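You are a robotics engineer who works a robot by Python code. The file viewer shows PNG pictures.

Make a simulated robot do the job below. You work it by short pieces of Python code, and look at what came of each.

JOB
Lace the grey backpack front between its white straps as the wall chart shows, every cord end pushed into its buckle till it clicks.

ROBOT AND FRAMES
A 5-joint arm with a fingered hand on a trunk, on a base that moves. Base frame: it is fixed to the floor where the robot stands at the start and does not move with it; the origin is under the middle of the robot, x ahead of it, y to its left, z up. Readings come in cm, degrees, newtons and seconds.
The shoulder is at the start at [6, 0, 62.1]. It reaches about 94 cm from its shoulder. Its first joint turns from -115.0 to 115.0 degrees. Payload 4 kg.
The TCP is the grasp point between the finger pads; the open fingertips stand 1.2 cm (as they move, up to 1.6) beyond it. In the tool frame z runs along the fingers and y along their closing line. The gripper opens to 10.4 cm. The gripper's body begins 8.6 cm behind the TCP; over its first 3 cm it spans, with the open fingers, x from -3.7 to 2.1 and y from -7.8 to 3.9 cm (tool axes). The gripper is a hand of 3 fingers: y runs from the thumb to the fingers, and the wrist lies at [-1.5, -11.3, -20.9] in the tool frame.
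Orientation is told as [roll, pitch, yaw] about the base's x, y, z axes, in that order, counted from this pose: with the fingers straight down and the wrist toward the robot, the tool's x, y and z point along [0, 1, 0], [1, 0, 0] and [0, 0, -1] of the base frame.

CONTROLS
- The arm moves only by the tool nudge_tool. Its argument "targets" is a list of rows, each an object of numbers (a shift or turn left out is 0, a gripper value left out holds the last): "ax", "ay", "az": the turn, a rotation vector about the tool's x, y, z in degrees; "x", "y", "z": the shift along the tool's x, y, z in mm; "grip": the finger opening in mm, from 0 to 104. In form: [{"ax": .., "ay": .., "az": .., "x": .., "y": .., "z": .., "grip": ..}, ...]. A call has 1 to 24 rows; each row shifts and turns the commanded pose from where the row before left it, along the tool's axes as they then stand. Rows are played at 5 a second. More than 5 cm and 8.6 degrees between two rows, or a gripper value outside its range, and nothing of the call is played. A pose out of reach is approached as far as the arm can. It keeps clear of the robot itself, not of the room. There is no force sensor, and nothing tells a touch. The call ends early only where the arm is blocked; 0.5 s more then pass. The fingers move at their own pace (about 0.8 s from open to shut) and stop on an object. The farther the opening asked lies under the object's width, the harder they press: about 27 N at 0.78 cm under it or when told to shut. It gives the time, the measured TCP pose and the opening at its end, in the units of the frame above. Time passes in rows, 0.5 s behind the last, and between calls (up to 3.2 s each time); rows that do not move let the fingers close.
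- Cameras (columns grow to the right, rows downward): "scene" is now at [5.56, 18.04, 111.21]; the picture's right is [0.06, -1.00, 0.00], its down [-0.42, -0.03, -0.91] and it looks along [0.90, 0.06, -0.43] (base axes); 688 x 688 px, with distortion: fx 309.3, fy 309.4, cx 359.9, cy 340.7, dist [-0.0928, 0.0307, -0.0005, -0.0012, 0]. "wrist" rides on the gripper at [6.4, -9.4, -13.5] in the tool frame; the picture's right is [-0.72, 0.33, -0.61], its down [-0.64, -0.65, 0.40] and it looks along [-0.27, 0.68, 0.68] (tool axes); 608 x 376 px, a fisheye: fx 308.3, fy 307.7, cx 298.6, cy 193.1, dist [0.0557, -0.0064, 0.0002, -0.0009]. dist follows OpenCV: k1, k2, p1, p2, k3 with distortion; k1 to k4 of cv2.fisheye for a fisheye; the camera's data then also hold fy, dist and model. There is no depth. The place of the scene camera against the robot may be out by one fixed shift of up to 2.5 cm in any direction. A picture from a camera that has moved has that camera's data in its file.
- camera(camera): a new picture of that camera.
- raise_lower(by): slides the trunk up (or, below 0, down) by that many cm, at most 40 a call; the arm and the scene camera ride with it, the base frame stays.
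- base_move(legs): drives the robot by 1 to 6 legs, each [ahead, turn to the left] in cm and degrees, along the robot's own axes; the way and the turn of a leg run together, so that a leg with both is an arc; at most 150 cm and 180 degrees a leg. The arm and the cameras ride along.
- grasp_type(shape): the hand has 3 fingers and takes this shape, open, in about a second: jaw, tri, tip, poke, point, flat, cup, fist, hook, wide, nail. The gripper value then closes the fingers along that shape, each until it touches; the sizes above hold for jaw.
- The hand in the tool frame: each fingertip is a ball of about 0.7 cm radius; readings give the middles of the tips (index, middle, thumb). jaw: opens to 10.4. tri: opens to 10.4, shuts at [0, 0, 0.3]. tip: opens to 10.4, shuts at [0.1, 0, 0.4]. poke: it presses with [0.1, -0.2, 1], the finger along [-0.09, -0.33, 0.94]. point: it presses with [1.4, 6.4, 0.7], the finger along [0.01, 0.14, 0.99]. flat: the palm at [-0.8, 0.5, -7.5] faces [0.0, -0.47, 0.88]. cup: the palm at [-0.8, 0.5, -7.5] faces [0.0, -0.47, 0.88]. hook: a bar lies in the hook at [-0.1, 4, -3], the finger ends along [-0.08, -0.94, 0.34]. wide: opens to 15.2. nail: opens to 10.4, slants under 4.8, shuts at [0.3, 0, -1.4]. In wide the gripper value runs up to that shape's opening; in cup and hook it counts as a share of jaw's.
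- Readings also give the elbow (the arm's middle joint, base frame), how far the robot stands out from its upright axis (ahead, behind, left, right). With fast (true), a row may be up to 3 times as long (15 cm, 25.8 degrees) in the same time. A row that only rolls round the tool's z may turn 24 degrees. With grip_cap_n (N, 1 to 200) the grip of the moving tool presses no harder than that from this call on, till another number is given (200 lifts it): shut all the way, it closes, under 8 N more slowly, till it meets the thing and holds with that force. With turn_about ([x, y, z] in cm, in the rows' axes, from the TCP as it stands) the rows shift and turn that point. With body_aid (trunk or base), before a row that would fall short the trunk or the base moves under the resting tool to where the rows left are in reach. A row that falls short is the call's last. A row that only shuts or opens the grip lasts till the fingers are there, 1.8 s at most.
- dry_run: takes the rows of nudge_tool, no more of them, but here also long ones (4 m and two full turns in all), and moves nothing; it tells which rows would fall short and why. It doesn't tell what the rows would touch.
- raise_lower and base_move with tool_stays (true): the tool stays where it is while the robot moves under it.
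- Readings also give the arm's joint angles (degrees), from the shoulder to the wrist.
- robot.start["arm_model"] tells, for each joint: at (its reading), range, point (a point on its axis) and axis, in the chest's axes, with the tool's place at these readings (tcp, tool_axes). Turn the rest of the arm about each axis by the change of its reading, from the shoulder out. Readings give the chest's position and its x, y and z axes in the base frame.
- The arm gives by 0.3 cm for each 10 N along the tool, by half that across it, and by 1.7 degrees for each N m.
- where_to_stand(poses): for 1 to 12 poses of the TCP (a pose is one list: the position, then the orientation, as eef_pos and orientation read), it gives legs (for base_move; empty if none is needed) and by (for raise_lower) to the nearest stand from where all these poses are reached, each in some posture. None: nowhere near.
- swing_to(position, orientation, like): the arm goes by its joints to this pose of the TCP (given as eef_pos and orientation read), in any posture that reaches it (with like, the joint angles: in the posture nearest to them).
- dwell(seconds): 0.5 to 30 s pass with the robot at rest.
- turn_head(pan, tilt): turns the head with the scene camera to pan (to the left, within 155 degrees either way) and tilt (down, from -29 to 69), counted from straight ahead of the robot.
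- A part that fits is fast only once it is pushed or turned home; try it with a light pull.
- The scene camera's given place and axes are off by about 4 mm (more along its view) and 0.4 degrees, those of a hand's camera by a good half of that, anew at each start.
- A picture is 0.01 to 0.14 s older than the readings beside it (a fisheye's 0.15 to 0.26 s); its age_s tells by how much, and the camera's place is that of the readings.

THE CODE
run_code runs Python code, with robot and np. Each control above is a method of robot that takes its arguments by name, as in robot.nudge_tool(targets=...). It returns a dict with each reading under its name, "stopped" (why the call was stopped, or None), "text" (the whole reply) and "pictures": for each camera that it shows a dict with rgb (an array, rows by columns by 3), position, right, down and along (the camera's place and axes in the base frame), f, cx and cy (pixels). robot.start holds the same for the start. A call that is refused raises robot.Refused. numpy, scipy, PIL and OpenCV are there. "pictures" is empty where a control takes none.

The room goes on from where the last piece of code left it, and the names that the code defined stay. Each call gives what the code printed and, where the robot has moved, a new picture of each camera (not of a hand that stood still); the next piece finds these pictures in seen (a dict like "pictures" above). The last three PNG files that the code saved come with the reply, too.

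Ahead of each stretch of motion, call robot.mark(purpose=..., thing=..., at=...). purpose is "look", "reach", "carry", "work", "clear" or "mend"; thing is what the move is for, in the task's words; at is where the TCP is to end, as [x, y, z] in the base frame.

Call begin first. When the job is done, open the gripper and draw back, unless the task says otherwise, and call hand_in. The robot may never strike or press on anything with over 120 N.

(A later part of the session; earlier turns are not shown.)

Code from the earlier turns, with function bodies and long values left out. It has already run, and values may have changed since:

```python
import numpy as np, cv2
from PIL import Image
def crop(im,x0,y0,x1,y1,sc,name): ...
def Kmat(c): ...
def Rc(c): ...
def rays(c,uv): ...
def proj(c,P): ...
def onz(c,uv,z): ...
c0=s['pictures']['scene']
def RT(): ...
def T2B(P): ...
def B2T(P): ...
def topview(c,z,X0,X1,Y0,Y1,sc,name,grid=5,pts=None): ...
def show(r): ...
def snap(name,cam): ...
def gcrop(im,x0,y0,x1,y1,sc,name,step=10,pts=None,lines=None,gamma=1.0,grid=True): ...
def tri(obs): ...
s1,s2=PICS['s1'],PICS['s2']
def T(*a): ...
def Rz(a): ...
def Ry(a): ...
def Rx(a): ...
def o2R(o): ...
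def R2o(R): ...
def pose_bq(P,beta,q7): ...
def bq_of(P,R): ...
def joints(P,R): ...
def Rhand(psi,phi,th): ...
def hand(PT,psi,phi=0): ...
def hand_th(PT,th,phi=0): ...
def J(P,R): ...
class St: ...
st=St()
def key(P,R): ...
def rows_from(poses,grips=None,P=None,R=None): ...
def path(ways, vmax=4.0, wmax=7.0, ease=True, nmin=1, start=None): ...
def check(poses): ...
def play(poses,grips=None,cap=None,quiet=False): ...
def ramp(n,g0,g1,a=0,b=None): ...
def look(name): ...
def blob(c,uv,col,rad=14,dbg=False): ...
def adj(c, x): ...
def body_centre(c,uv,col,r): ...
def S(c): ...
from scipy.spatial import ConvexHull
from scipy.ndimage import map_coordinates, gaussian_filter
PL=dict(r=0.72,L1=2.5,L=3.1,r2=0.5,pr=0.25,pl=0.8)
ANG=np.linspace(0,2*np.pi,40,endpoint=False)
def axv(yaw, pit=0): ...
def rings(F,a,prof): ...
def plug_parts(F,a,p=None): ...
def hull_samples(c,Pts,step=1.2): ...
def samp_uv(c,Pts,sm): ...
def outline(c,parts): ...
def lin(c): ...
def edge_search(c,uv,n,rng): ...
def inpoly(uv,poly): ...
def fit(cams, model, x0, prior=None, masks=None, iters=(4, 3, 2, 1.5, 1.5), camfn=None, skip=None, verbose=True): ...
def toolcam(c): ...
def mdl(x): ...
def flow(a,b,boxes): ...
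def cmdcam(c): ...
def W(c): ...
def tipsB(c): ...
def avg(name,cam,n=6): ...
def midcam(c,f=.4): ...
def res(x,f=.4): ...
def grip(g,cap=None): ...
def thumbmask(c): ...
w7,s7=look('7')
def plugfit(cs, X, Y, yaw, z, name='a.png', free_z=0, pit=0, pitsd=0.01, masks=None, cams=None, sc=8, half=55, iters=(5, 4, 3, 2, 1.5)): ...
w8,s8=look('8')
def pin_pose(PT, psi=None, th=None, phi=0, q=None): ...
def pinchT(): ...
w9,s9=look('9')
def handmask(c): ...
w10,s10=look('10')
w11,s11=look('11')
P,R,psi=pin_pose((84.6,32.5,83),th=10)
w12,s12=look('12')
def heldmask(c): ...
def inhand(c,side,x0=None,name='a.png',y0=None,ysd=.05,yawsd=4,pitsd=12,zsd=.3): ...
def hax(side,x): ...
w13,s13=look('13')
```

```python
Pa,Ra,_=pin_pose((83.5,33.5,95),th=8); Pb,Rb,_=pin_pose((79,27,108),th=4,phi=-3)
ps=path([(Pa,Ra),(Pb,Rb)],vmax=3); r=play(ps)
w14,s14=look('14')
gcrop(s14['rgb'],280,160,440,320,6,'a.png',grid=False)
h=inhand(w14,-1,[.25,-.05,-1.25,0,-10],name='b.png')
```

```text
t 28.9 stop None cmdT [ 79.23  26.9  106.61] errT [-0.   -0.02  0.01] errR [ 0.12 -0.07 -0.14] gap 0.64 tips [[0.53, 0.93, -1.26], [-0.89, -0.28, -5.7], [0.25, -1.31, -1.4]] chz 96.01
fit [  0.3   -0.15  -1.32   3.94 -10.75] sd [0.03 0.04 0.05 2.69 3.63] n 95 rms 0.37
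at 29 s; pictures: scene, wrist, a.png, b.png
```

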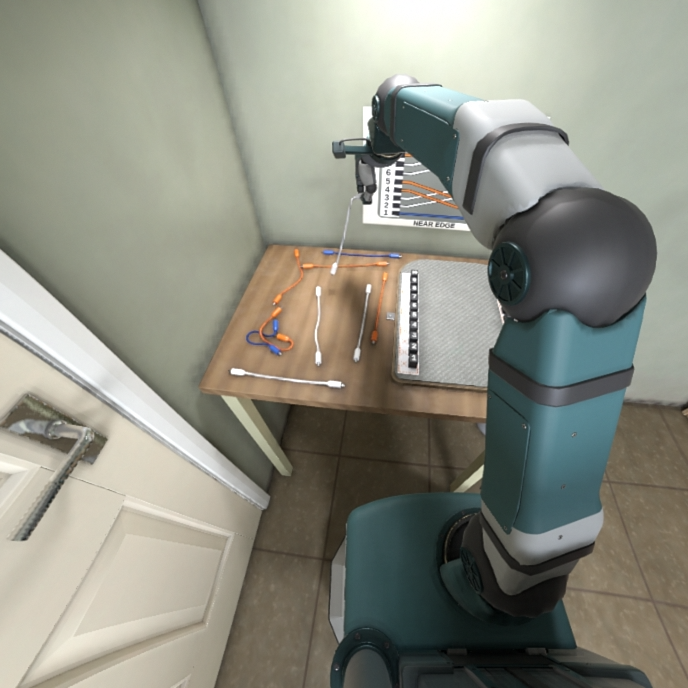

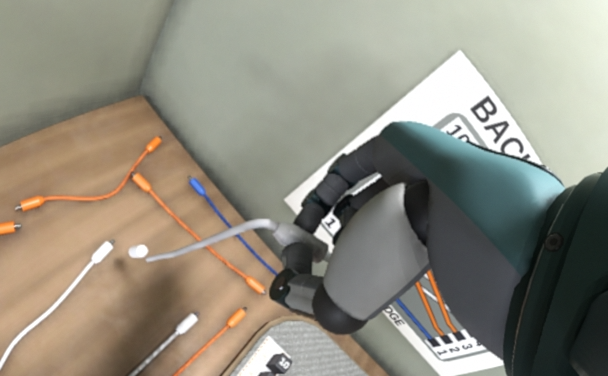

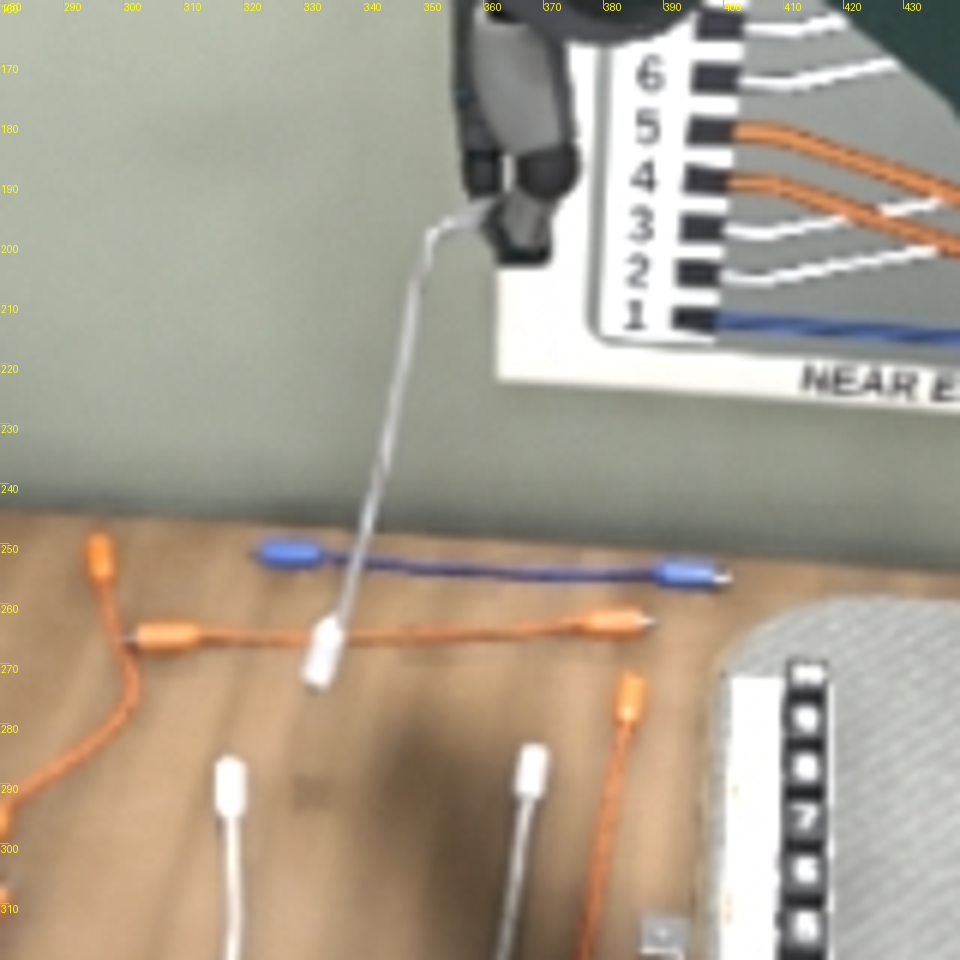

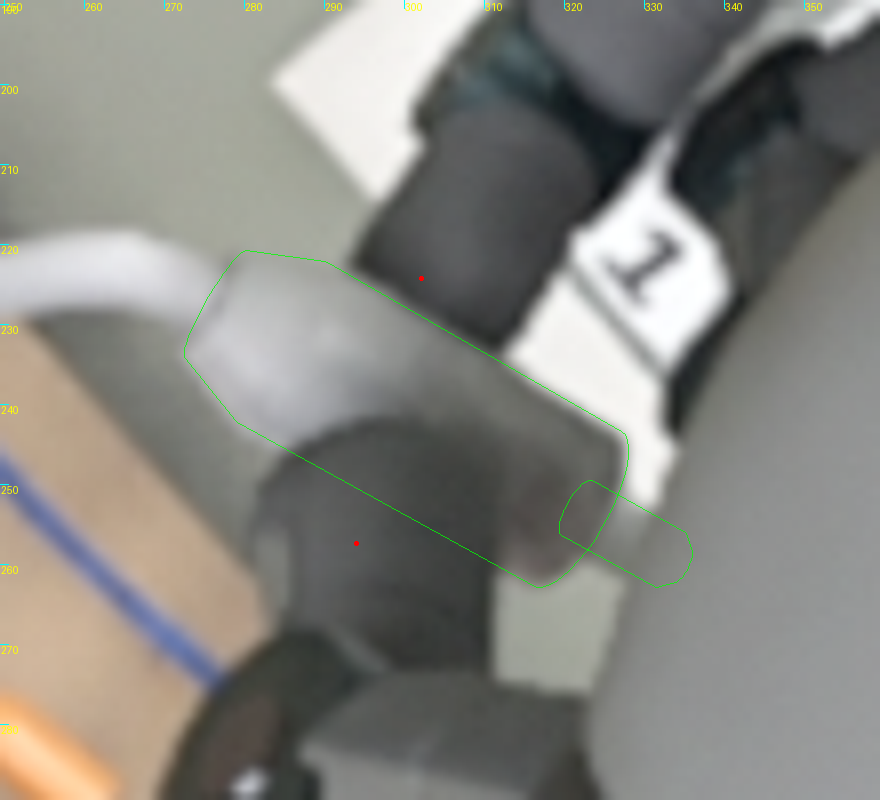

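```python
Pb_,e=tri([(W(w14),(138.5,251.5)),(S(s14),(332.5,267.5))]); print(B2T(Pb_),e,pinchT(),B2T(Pb_)-pinchT())
Pa,Ra,_=pin_pose((76,17,111),th=2,phi=-3); Pb,Rb,o=pin_pose((71.5,4.5,109),psi=0,phi=0); print(o)
ps=path([(Pa,Ra),(Pb,Rb)],vmax=2.5); r=play(ps)
```

```text
[78.73 34.81 88.26] [array([1.1, 1.2]), array([-0.7, -0.1])] [ 79.  27. 108.] [ -0.27   7.81 -19.74]
0.3138953340143952
t 34.0 stop None cmdT [ 71.62   4.25 107.62] errT [-0.04  0.08  0.08] errR [ 0.09 -0.   -0.2 ] gap 0.65 tips [[0.53, 0.93, -1.26], [-0.89, -0.17, -5.98], [0.37, -1.28, -1.57]] chz 96.02
at 34 s; pictures: scene, wrist
```

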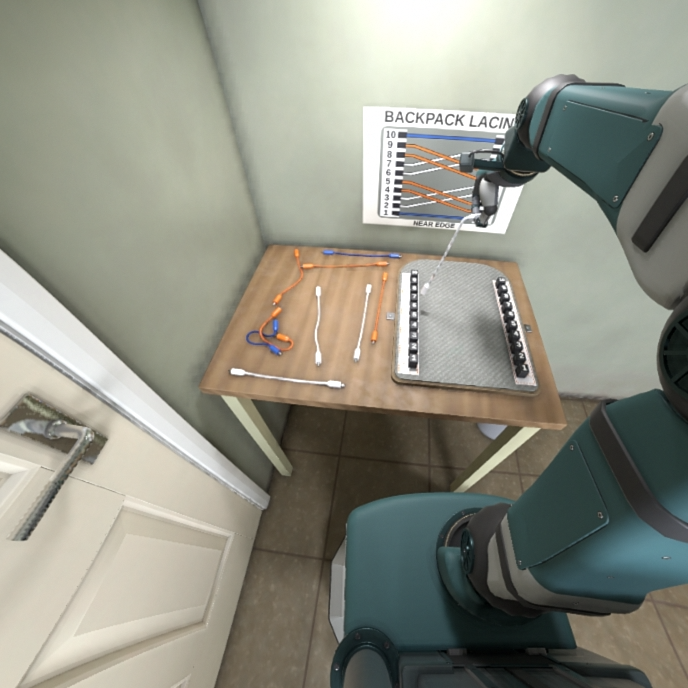

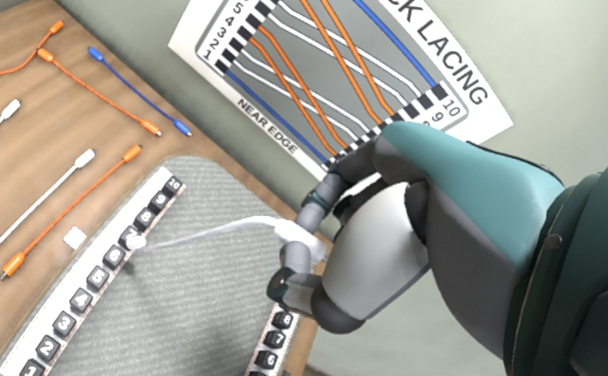

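```python
w15,s15=look('15')
gcrop(w15['rgb'],160,0,500,190,3.2,'a.png',grid=False,step=20)
gcrop(w15['rgb'],0,150,310,376,3.6,'b.png',grid=False,step=20)
gcrop(s15['rgb'],390,190,520,330,7,'c.png',grid=False)
```

```text
at 37 s; pictures: a.png, b.png, c.png
```

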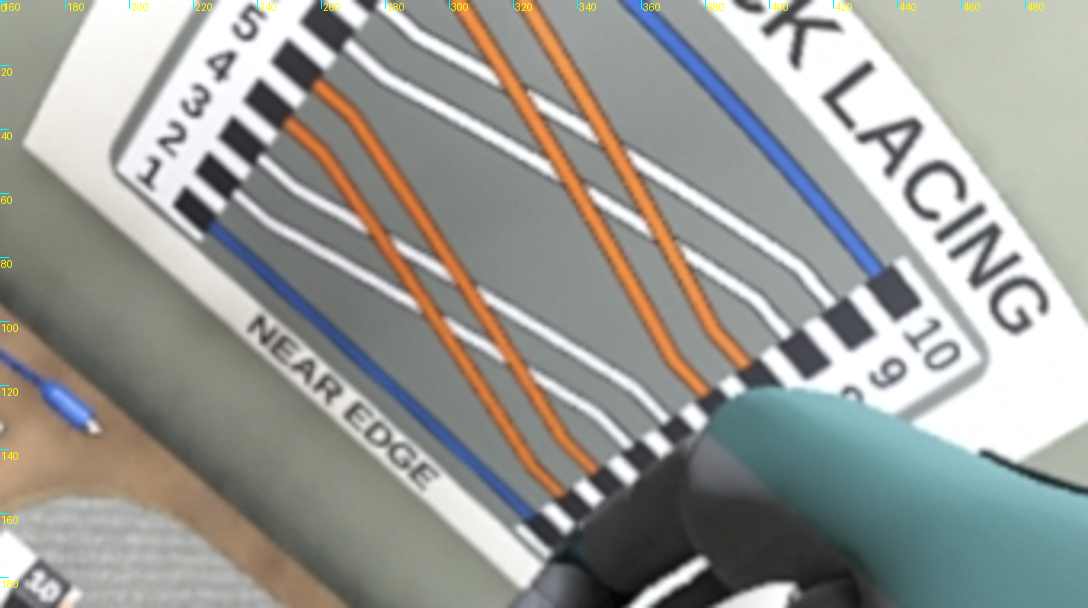

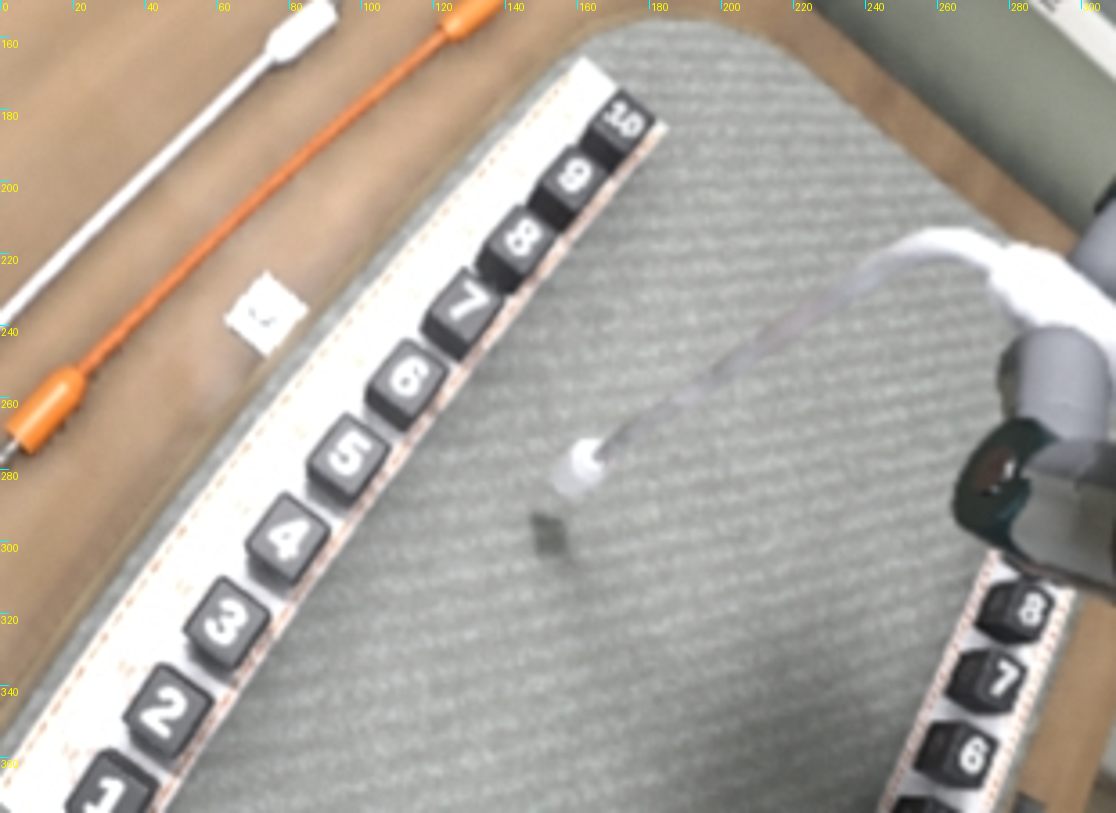

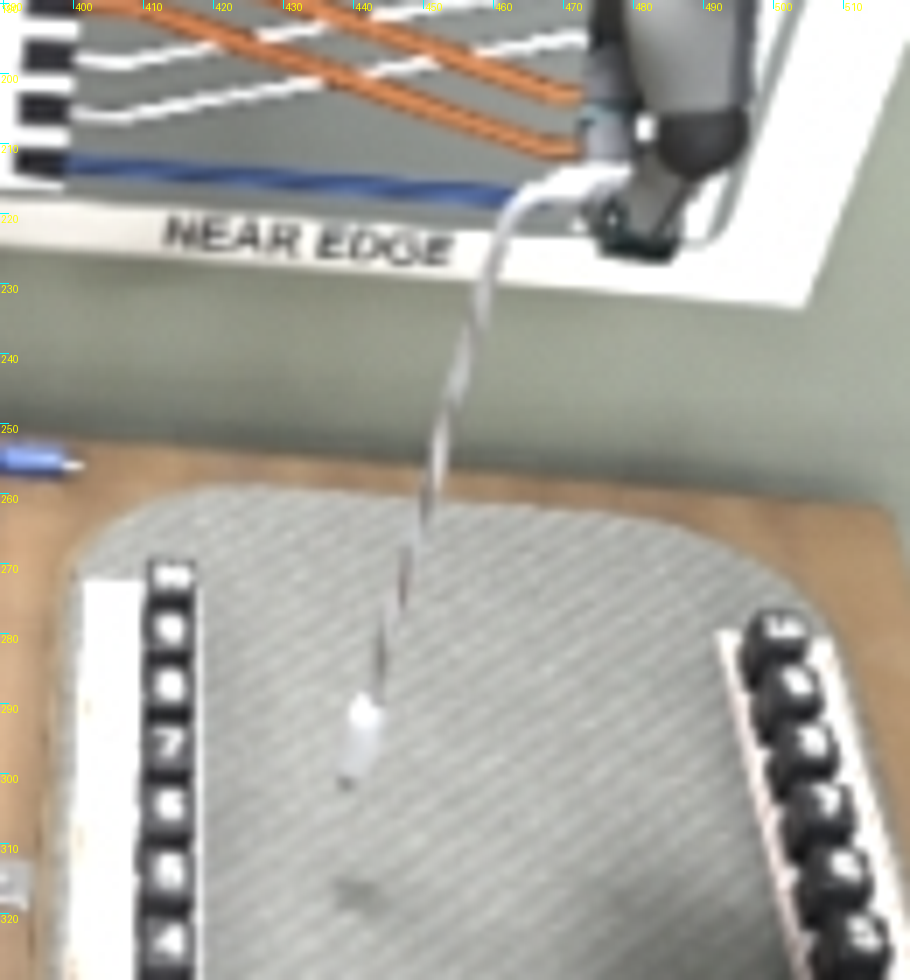

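```python
Pb_,e=tri([(W(w15),(160.5,278)),(S(s15),(440.7,294.5))]); print(B2T(Pb_)-pinchT(),e)
# buckle rows: X of row 1, pitch, Y of inner faces (left,right), yaw, width X, depth Y, z bottom, z top
BK=np.array([55.5,3.3,11.7,-10.6,0.,2.2,2.2,82.0,84.7])
def bframe(b): return Rz(b[4])
def bpt(b,side,i,dx=0,dy=0,z=0):
    # dy: out of the inner face toward the middle
    Y=(b[2]-dy) if side>0 else (b[3]+dy); p=np.array([b[0]+b[1]*(i-1)+dx-70,Y,0]); p=bframe(b)@p+[70,0,z]; return p
CORN=np.array([(a,b,c) for a in(-1,1) for b in(-1,1) for c in(-1,1)],float)
def rbox(b,side,i,rr=.15):
    c=T2B(bpt(b,side,i,0,-b[6]/2,(b[7]+b[8])/2)); h=np.array([b[5]/2,b[6]/2,(b[8]-b[7])/2]); M=RT()@bframe(b)
    o=[CORN*(h-rr*(1-e)) for e in np.eye(3)]+[CORN*(h-rr*(1-.577))]
    return c+np.vstack(o)@M.T
def bmodel(b,sel): return [rbox(b,sd_,i) for sd_,i in sel]
sel=[(1,i) for i in range(1,11)]+[(-1,i) for i in range(1,11)]
gcrop(w15['rgb'],0,150,310,376,3.6,'a.png',grid=False,step=20,lines=outline(W(w15),bmodel(BK,sel)))
gcrop(s1['rgb'],420,310,688,490,4.2,'b.png',grid=False,gamma=.7,lines=outline(S(s1),bmodel(BK,sel)))
gcrop(s2['rgb'],380,245,580,435,5,'c.png',grid=False,lines=outline(S(s2),bmodel(BK,sel)))
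```

```text
[  0.1    2.88 -20.54] [array([0.4, 0.4]), array([-0.3, -0. ])]
at 37 s; pictures: a.png, b.png, c.png
```

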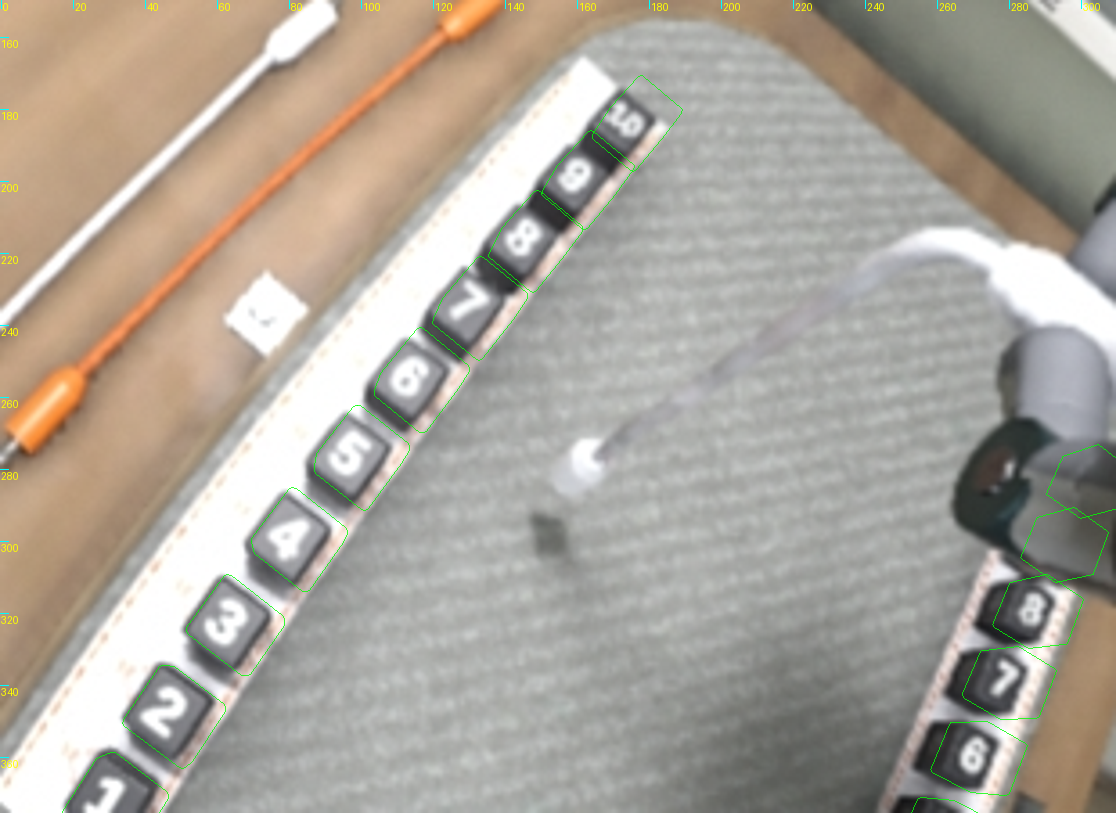

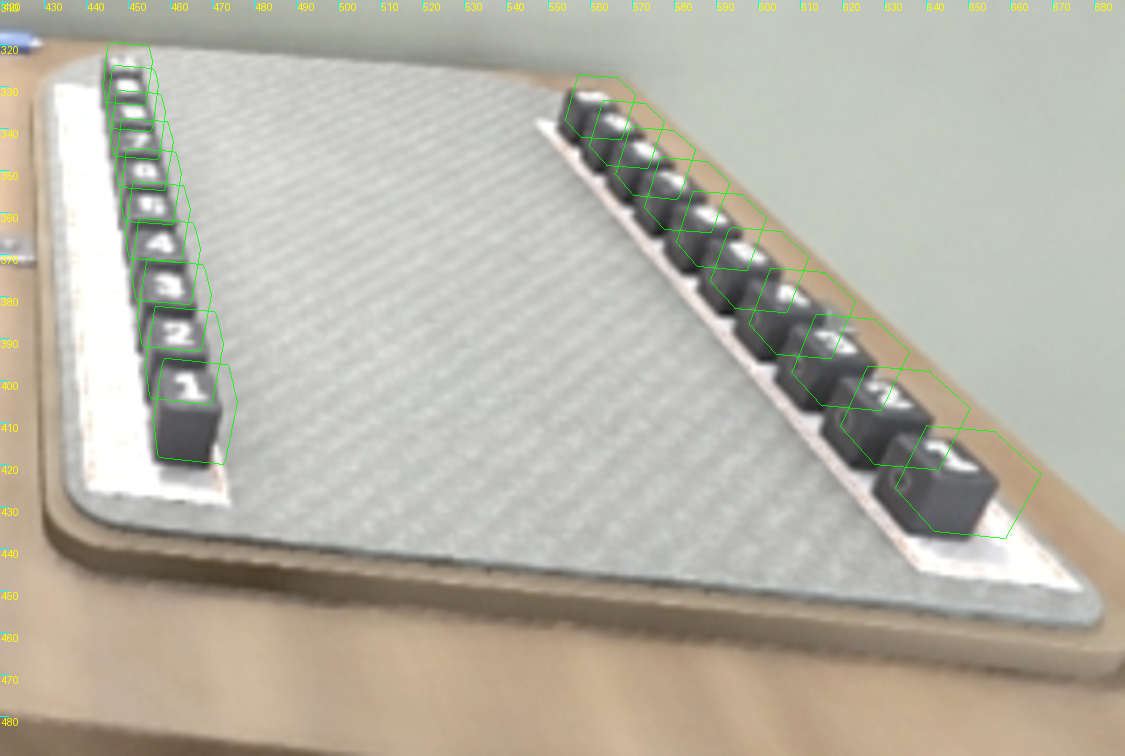

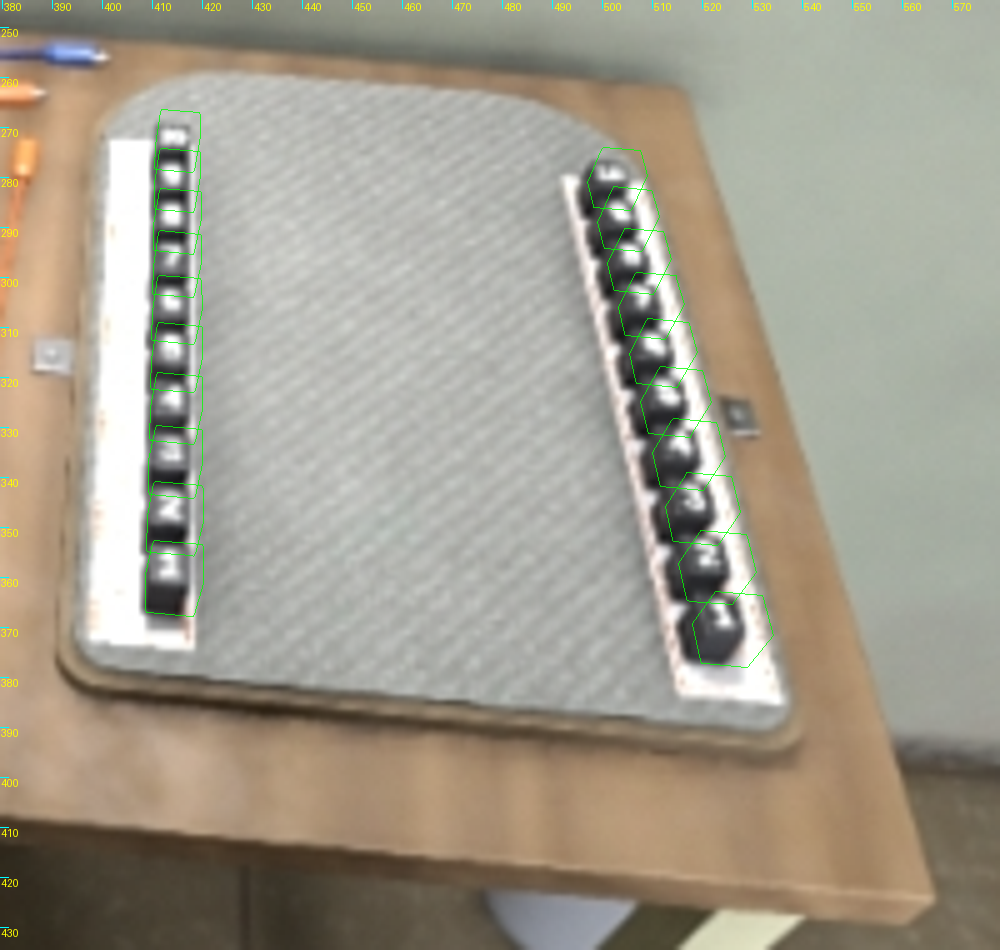

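```python
POL=[0]
def edge_search(c,uv,n,rng):
    ts=np.arange(-rng-1,rng+1.01,.25); pts=uv[:,None,:]+ts[None,:,None]*n[:,None,:]; im=lin(c)
    prof=np.stack([map_coordinates(im[...,k],[pts[...,1],pts[...,0]],order=1,mode='nearest') for k in range(3)],-1)
    prof=gaussian_filter(prof,(0.7,2,0),mode='nearest'); gr=np.gradient(prof,axis=1)*4
    g=np.linalg.norm(gr,axis=2) if POL[0]==0 else np.maximum(POL[0]*gr.sum(2)/1.73,0)
    gw=g*np.exp(-.5*(ts/(rng*1.2))**2); gw[:,:4]=0; gw[:,-4:]=0
    ismax=np.zeros_like(g,bool); ismax[:,1:-1]=(g[:,1:-1]>=g[:,:-2])&(g[:,1:-1]>=g[:,2:]); gw*=ismax
    k=gw.argmax(1); ii=np.arange(len(k)); k=np.clip(k,1,len(ts)-2)
    a,b,cc=g[ii,k-1],g[ii,k],g[ii,k+1]; d=np.clip(.5*(a-cc)/np.minimum(a-2*b+cc,-1e-9),-1,1)
    return uv+(ts[k]+.25*d)[:,None]*n, np.where(gw.max(1)>0,b,0)
import time; t0=time.time()
cams=[W(w15),S(s1),S(s2),S(c0)]
for i,c in enumerate(cams): c['ix']=i
def camfn(c,x): return c if c['ix']==0 else adj(c,x[9:15])
POL[0]=1
xb=fit(cams,lambda x:bmodel(x[:9],sel),np.r_[55.3,3.25,12.1,-10.0,0,2.1,1.9,81.9,84.4,np.zeros(6)],prior=lambda x:x[9:15]/np.array([.05,.05,.05,.04,.04,.04]),masks=[handmask(w15),[],[],[]],iters=(3,2,1.5),camfn=camfn)
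POL[0]=0; print(time.time()-t0)
BK=xb[:9].copy()
gcrop(w15['rgb'],0,150,310,376,3.6,'a.png',grid=False,step=20,lines=outline(W(w15),bmodel(BK,sel)))
gcrop(s1['rgb'],420,310,688,490,4.2,'b.png',grid=False,gamma=.7,lines=outline(camfn(cams[1],xb),bmodel(BK,sel)))
hs=[(633.8,423.8),(620.4,409.2),(609.1,396.3)]
for i,uv in enumerate(hs):
    c=camfn(cams[1],xb); d=B2T(rays(c,uv)[0]); o=B2T(c['position']); p=o+d*(bpt(BK,-1,i+1)[1]-o[1])/d[1]; print(p,p-bpt(BK,-1,i+1))
```

```text
fit [55.62  3.21 12.16 -9.98  0.25  2.18  1.92 81.64 84.24  0.   -0.03  0.03 -0.05  0.   -0.05] sd [0.02 0.   0.01 0.02 0.03 0.01 0.01 0.05 0.05 0.03 0.04 0.04 0.03 0.02 0.03] n 1846 rms 0.22
6.085468530654907
[ 55.8  -10.04  82.99] [ 0.13  0.   82.99]
[ 59.03 -10.03  82.98] [ 0.15  0.   82.98]
[ 62.19 -10.01  83.05] [ 0.1   0.   83.05]
at 37 s; pictures: a.png, b.png
```

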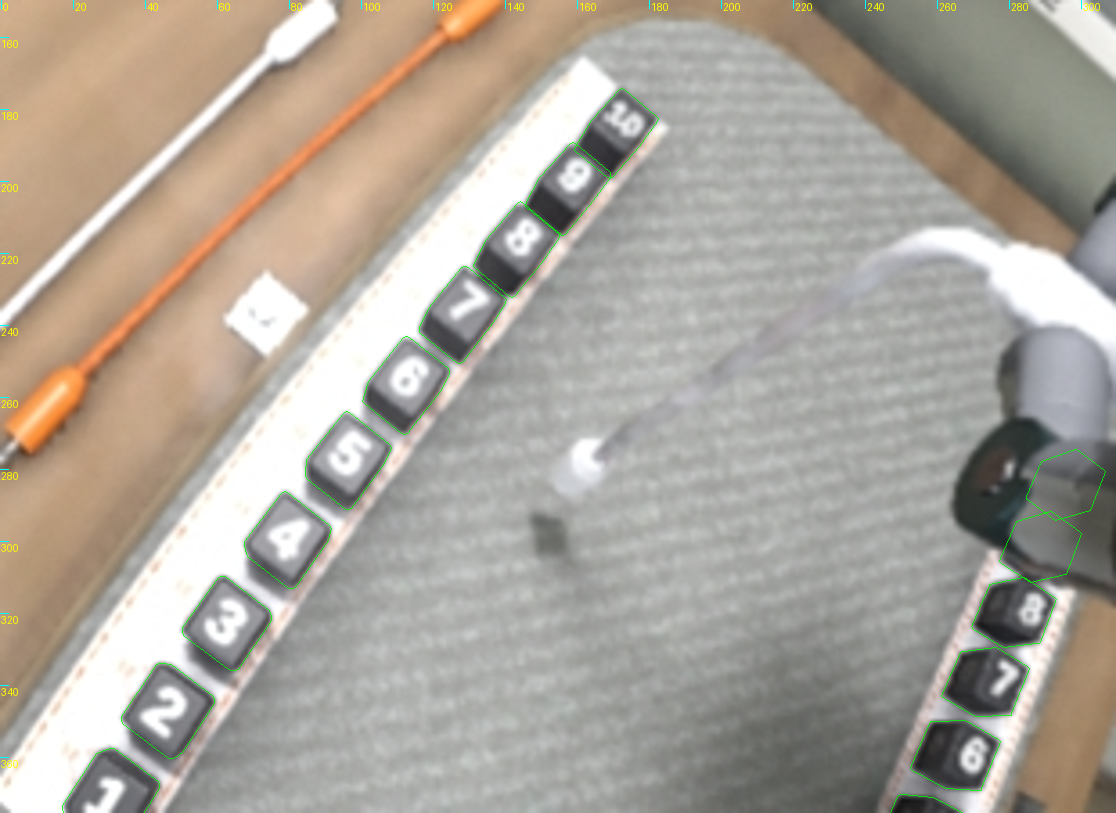

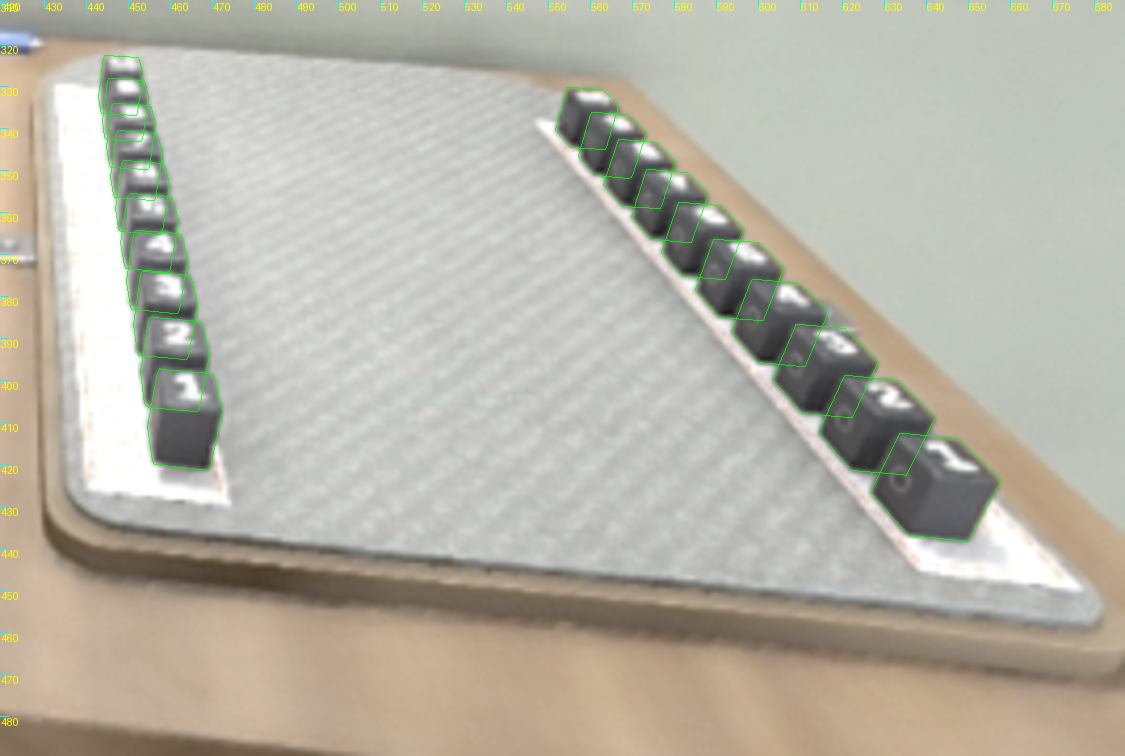

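```python
def pp(PT,psi=0,phi=0,th=None,q=None):
    P,R,_=pin_pose(PT,psi=psi,th=th,phi=phi,q=q); return (P,R)
print(bpt(BK,1,6),bpt(BK,-1,8))
ps=path([pp((71.6,5.3,104.6)),pp((71.5,1.8,101)),pp((71,-3.5,95.5))],vmax=2); r=play(ps)
w16,s16=look('16')
gcrop(s16['rgb'],390,220,530,350,7,'a.png',grid=False)
```

```text
[71.64 12.16  0.  ] [78.16 -9.94  0.  ]
t 40.0 stop None cmdT [71.12 -3.9  94.15] errT [-0.13 -0.06  0.03] errR [ 0.01 -0.1   0.1 ] gap 0.68 tips [[0.36, 0.88, -1.41], [-0.89, -0.17, -5.98], [0.29, -1.34, -1.57]] chz 96.02
at 40 s; pictures: scene, wrist, a.png
```

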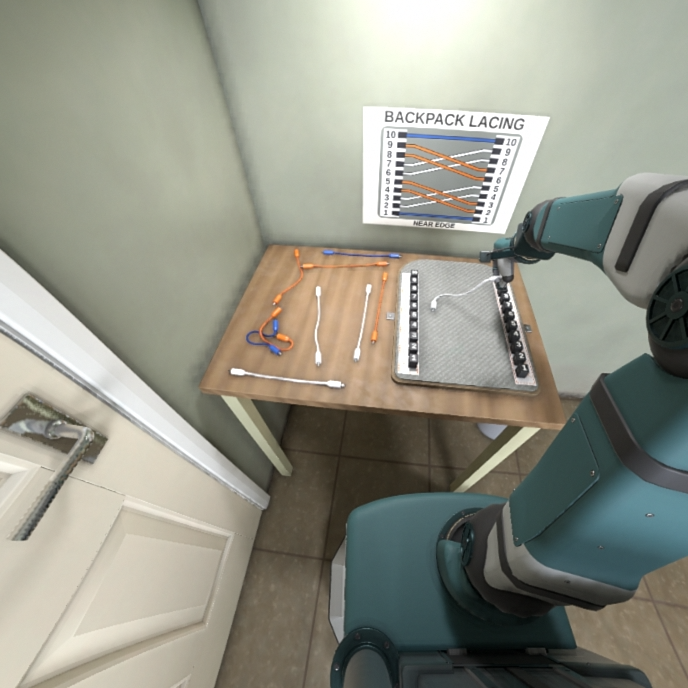

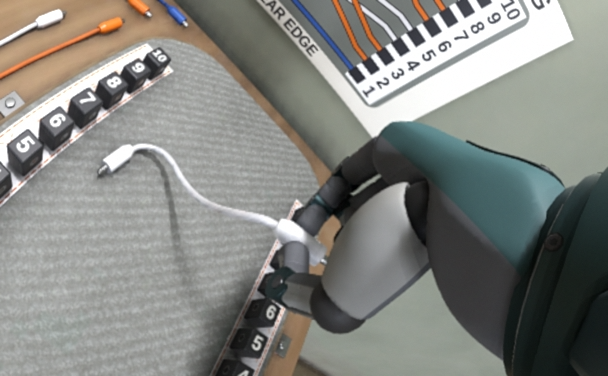

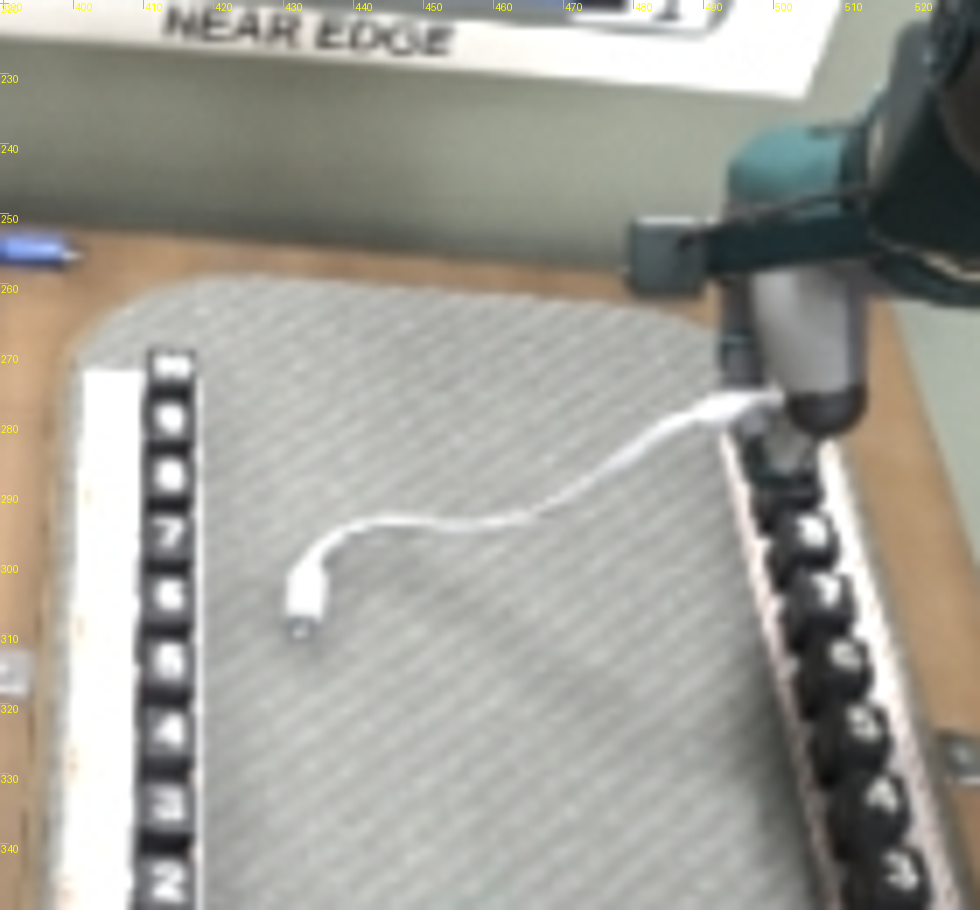

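```python
def plugxy(c,uv_body,uv_pin,z):
    p=B2T(onz(c,[uv_body,uv_pin],z)); d=p[1]-p[0]; return p[0][0],p[0][1],np.degrees(np.arctan2(d[1],d[0]))
print(plugxy(W(w16),(117,159),(100,173),82.2))
gcrop(w16['rgb'],190,270,320,376,8,'b.png',grid=False,gamma=.55,lines=outline(W(w16),bmodel(BK,[(-1,i) for i in range(3,9)])))
ps=path([pp((68,-9.5,94.5)),pp((68,-8.5,89)),pp((73,-6.3,86)),pp((78.1,-6.0,85))],vmax=2.5); r=play(ps)
w17,s17=look('17')
gcrop(s17['rgb'],390,220,530,350,7,'a.png',grid=False)
gcrop(w17['rgb'],230,230,380,376,7,'c.png',grid=False,gamma=.55,lines=outline(W(w17),bmodel(BK,[(-1,i) for i in range(3,10)])))
```

```text
(np.float64(74.19899686490365), np.float64(7.9846896642151375), np.float64(177.11870763158248))
t 44.1 stop None cmdT [78.22 -6.43 83.66] errT [-0.01  0.08  0.15] errR [-0.13 -0.    0.1 ] gap 0.62 tips [[0.36, 0.88, -1.41], [-0.89, -0.17, -5.98], [0.29, -1.34, -1.57]] chz 96.02
at 44 s; pictures: scene, wrist, b.png, a.png, c.png
```

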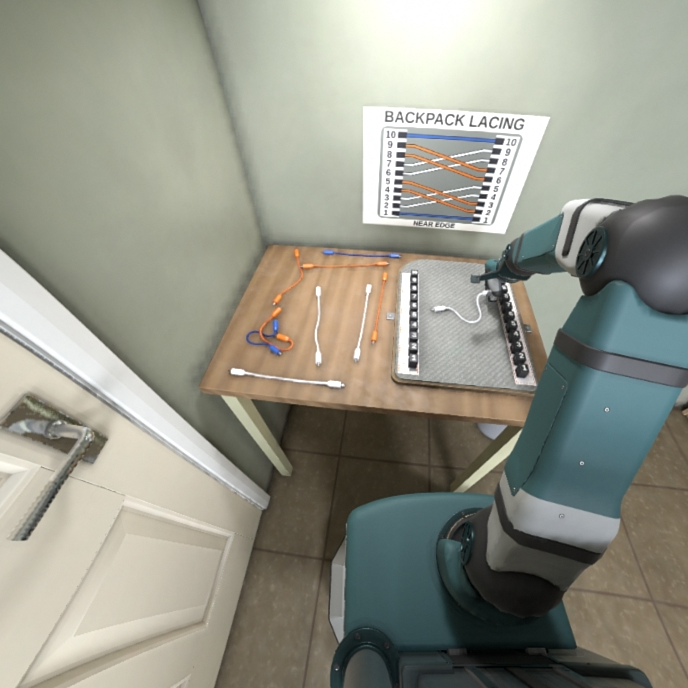

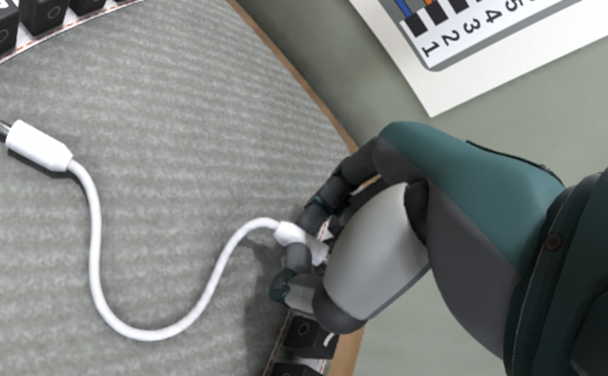

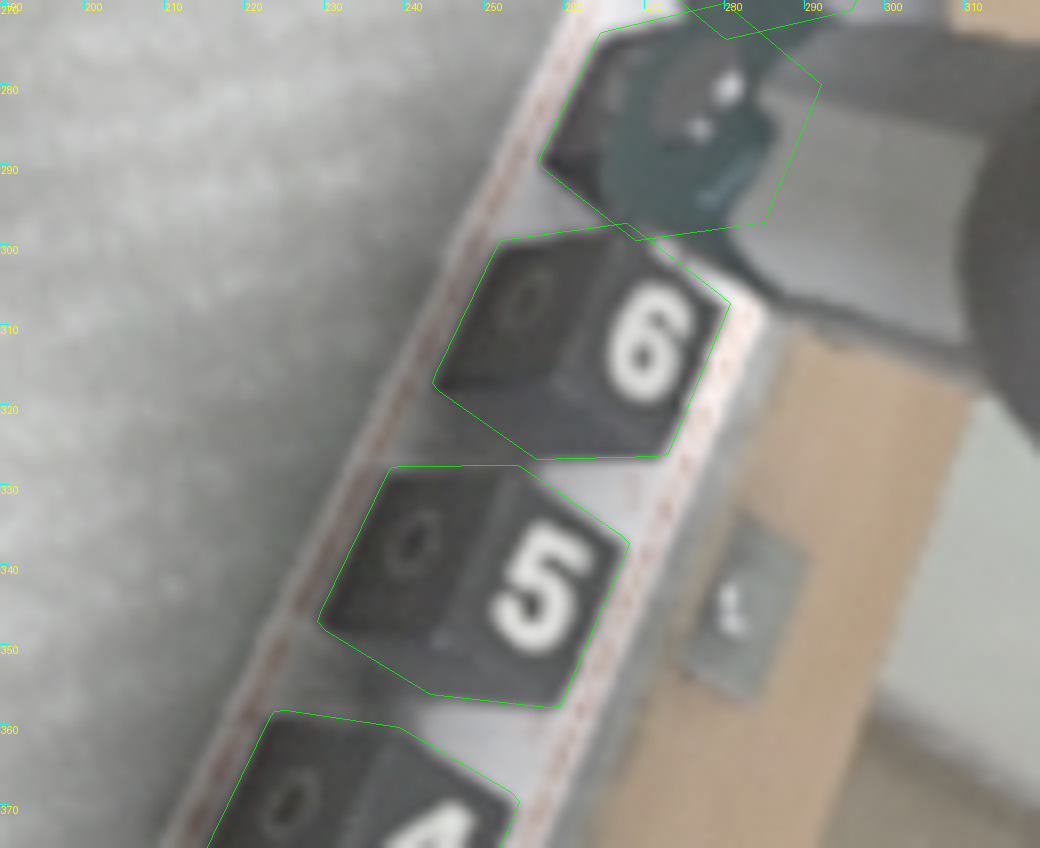

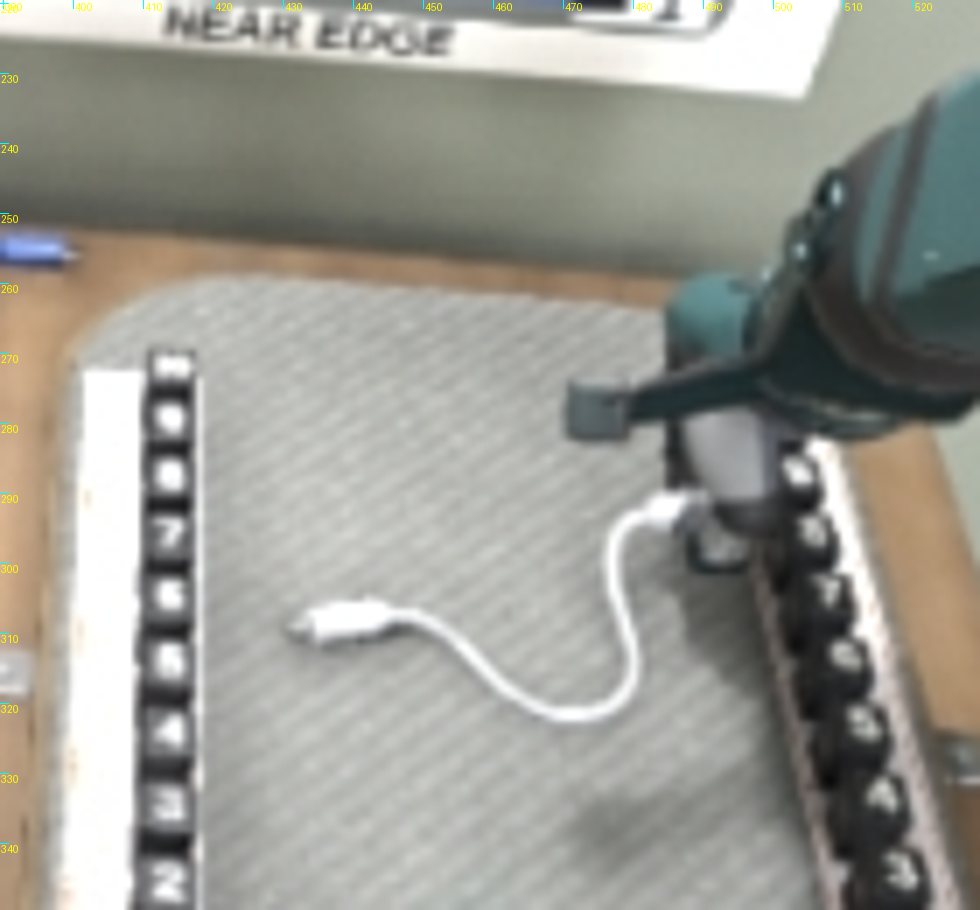

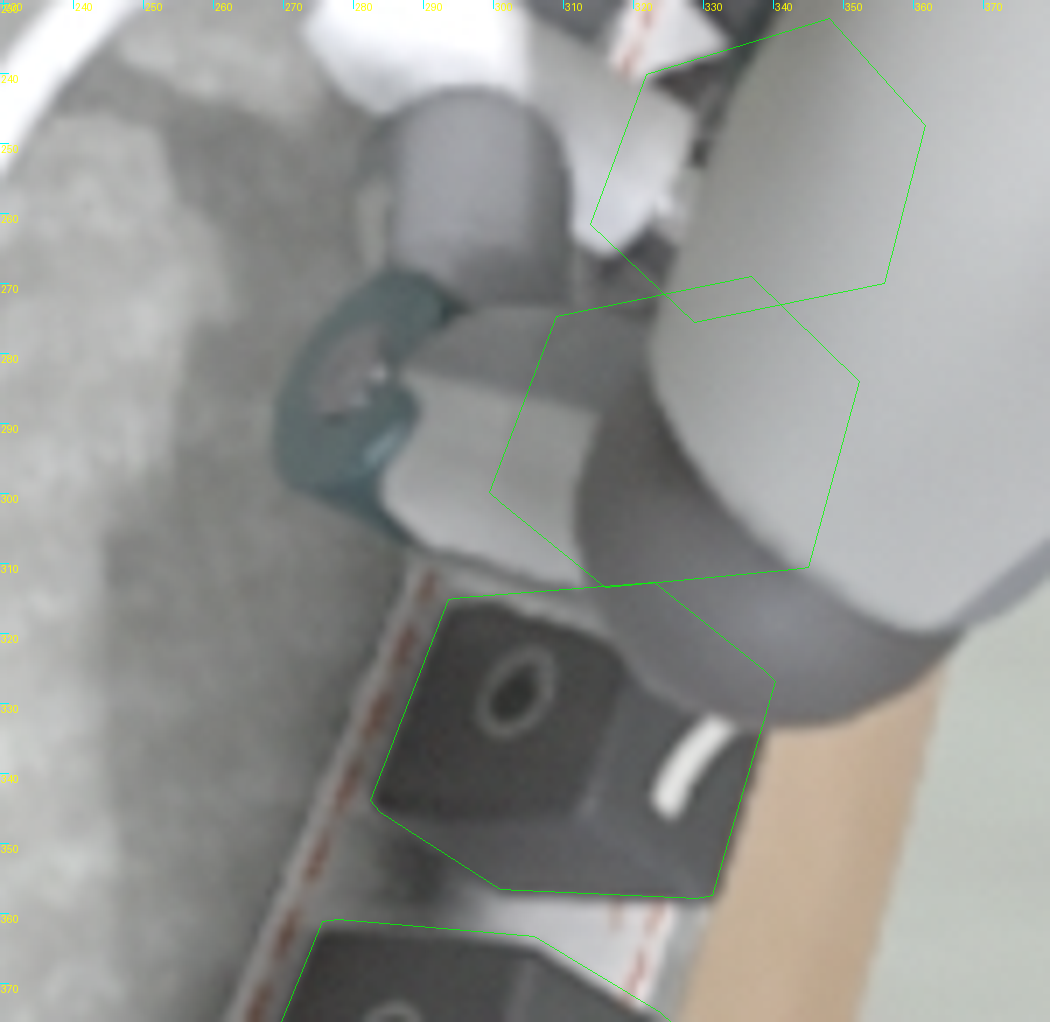

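```python
def cordmask(): return []
cams=[W(w15),W(w16),W(w17),S(s1),S(s2)]
for i,c in enumerate(cams): c['ix']=i
def camfn(c,x): return adj(c,x[15+6*c['ix']:21+6*c['ix']]) if c['ix']<3 else adj(c,x[9:15])
POL[0]=1
xb=fit(cams,lambda x:bmodel(x[:9],sel),np.r_[BK,np.zeros(24)],prior=lambda x:np.r_[x[9:15]/np.array([.05,.05,.05,.04,.04,.04]),x[15:]/np.tile([.03,.03,.03,.03,.03,.03],3)],masks=[handmask(w15),handmask(w16),handmask(w17),[],[]],iters=(3,2,1.5),camfn=camfn,verbose=False)
POL[0]=0; print(xb[:9],xb[9:15]); print(xb[15:].reshape(-1,6)); BK=xb[:9].copy()
def onface(c,uv,side,i,b=None):
    b=BK if b is None else b
    d=B2T(rays(c,uv)[0]); o=B2T(c['position']); n=bframe(b)@[0,1,0]; p0=bpt(b,side,i); p=o+d*((p0-o)@n)/(d@n); return p-p0
for ci,uv,i in ((2,(303.3,327.8),6),(1,(241.3,336.5),5),(1,(255.2,306.7),6),(1,(225.8,368.8),4),(3,(633.8,423.8),1),(3,(620.4,409.2),2)):
    print(onface(camfn(cams[ci],xb),uv,-1,i),onface(cams[ci],uv,-1,i))
h=inhand(w17,-1,[.25,-.05,-1.3,0,-10],name='b.png')
print(plugxy(W(w17),(38,145),(2,127),82.2))
```

```text
[ 55.61   3.21  12.14 -10.02   0.19   2.17   1.93  81.58  84.2 ] [-0.02 -0.01  0.01 -0.05  0.02 -0.02]
[[-0.    0.01  0.01 -0.04  0.02  0.04]
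 [-0.02  0.05  0.03  0.05 -0.01 -0.08]
 [ 0.02 -0.06 -0.02 -0.    0.    0.07]]
[ 3.34  0.01 83.01] [ 3.29  0.01 83.02]
[ 0.12  0.   82.91] [ 0.13  0.   82.89]
[ 0.1   0.   82.88] [ 0.12  0.   82.87]
[ 0.11  0.   82.89] [ 0.12  0.   82.86]
[ 0.13  0.   82.94] [ 0.16  0.   82.94]
[ 0.16  0.   82.93] [ 0.19  0.   82.93]
fit [  0.29  -0.22  -1.37  -2.02 -15.01] sd [0.03 0.04 0.05 2.29 2.89] n 96 rms 0.37
(np.float64(73.29328115588987), np.float64(6.734464219093025), np.float64(112.31342462273332))
at 44 s; pictures: b.png
```

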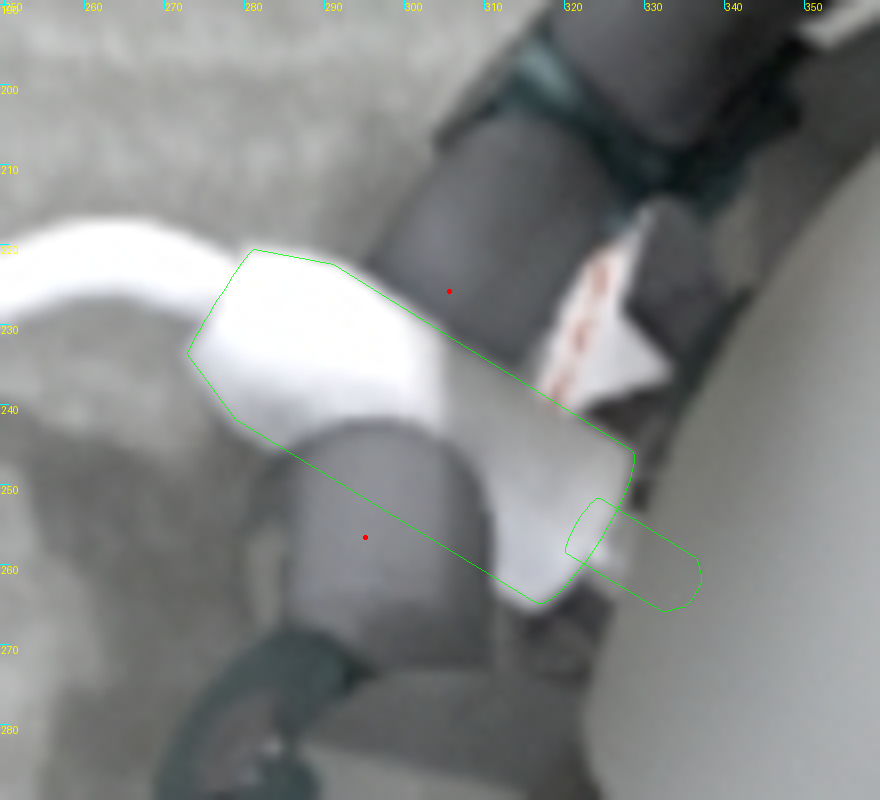

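```python
HZ=82.94
def hole(side,i): return bpt(BK,side,i,dx=.11,z=HZ)
H=hole(-1,8); print(H)
ps=path([pp((H[0],-6.5,82.2))],vmax=1.2); r=play(ps)
w18,s18=look('18')
h=inhand(w18,-1,[.25,-.15,-1.3,0,5],name='b.png')
def report(h,side,c=None):
    Rr=st.R if c is None else c['Rc']; Pp=st.P if c is None else c['Pc']
    a=B2T(Rr@hax(side,h)); cen=B2T(Pp+Rr@h[:3]); print('centre',cen,'yaw %.1f pitch %.1f'%(np.degrees(np.arctan2(a[1],a[0])),np.degrees(np.arcsin(a[2]))),'tip',cen+a*(PL['L']/2+PL['pl']))
report(h,-1)
```

```text
[78.25 -9.99 82.94]
t 45.2 stop None cmdT [78.37 -6.94 80.86] errT [ 0.04 -0.04  0.28] errR [ 0.  -0.2 -0.2] gap 0.68 tips [[0.36, 0.88, -1.41], [-0.89, -0.17, -5.98], [0.06, -1.24, -1.63]] chz 96.03
fit [ 0.29 -0.18 -1.37  0.11 -8.31] sd [0.03 0.04 0.05 2.62 3.35] n 93 rms 0.36
centre [78.19 -6.47 82.19] yaw -89.9 pitch 15.7 tip [78.2  -8.75 82.83]
at 45 s; pictures: scene, wrist, b.png
```

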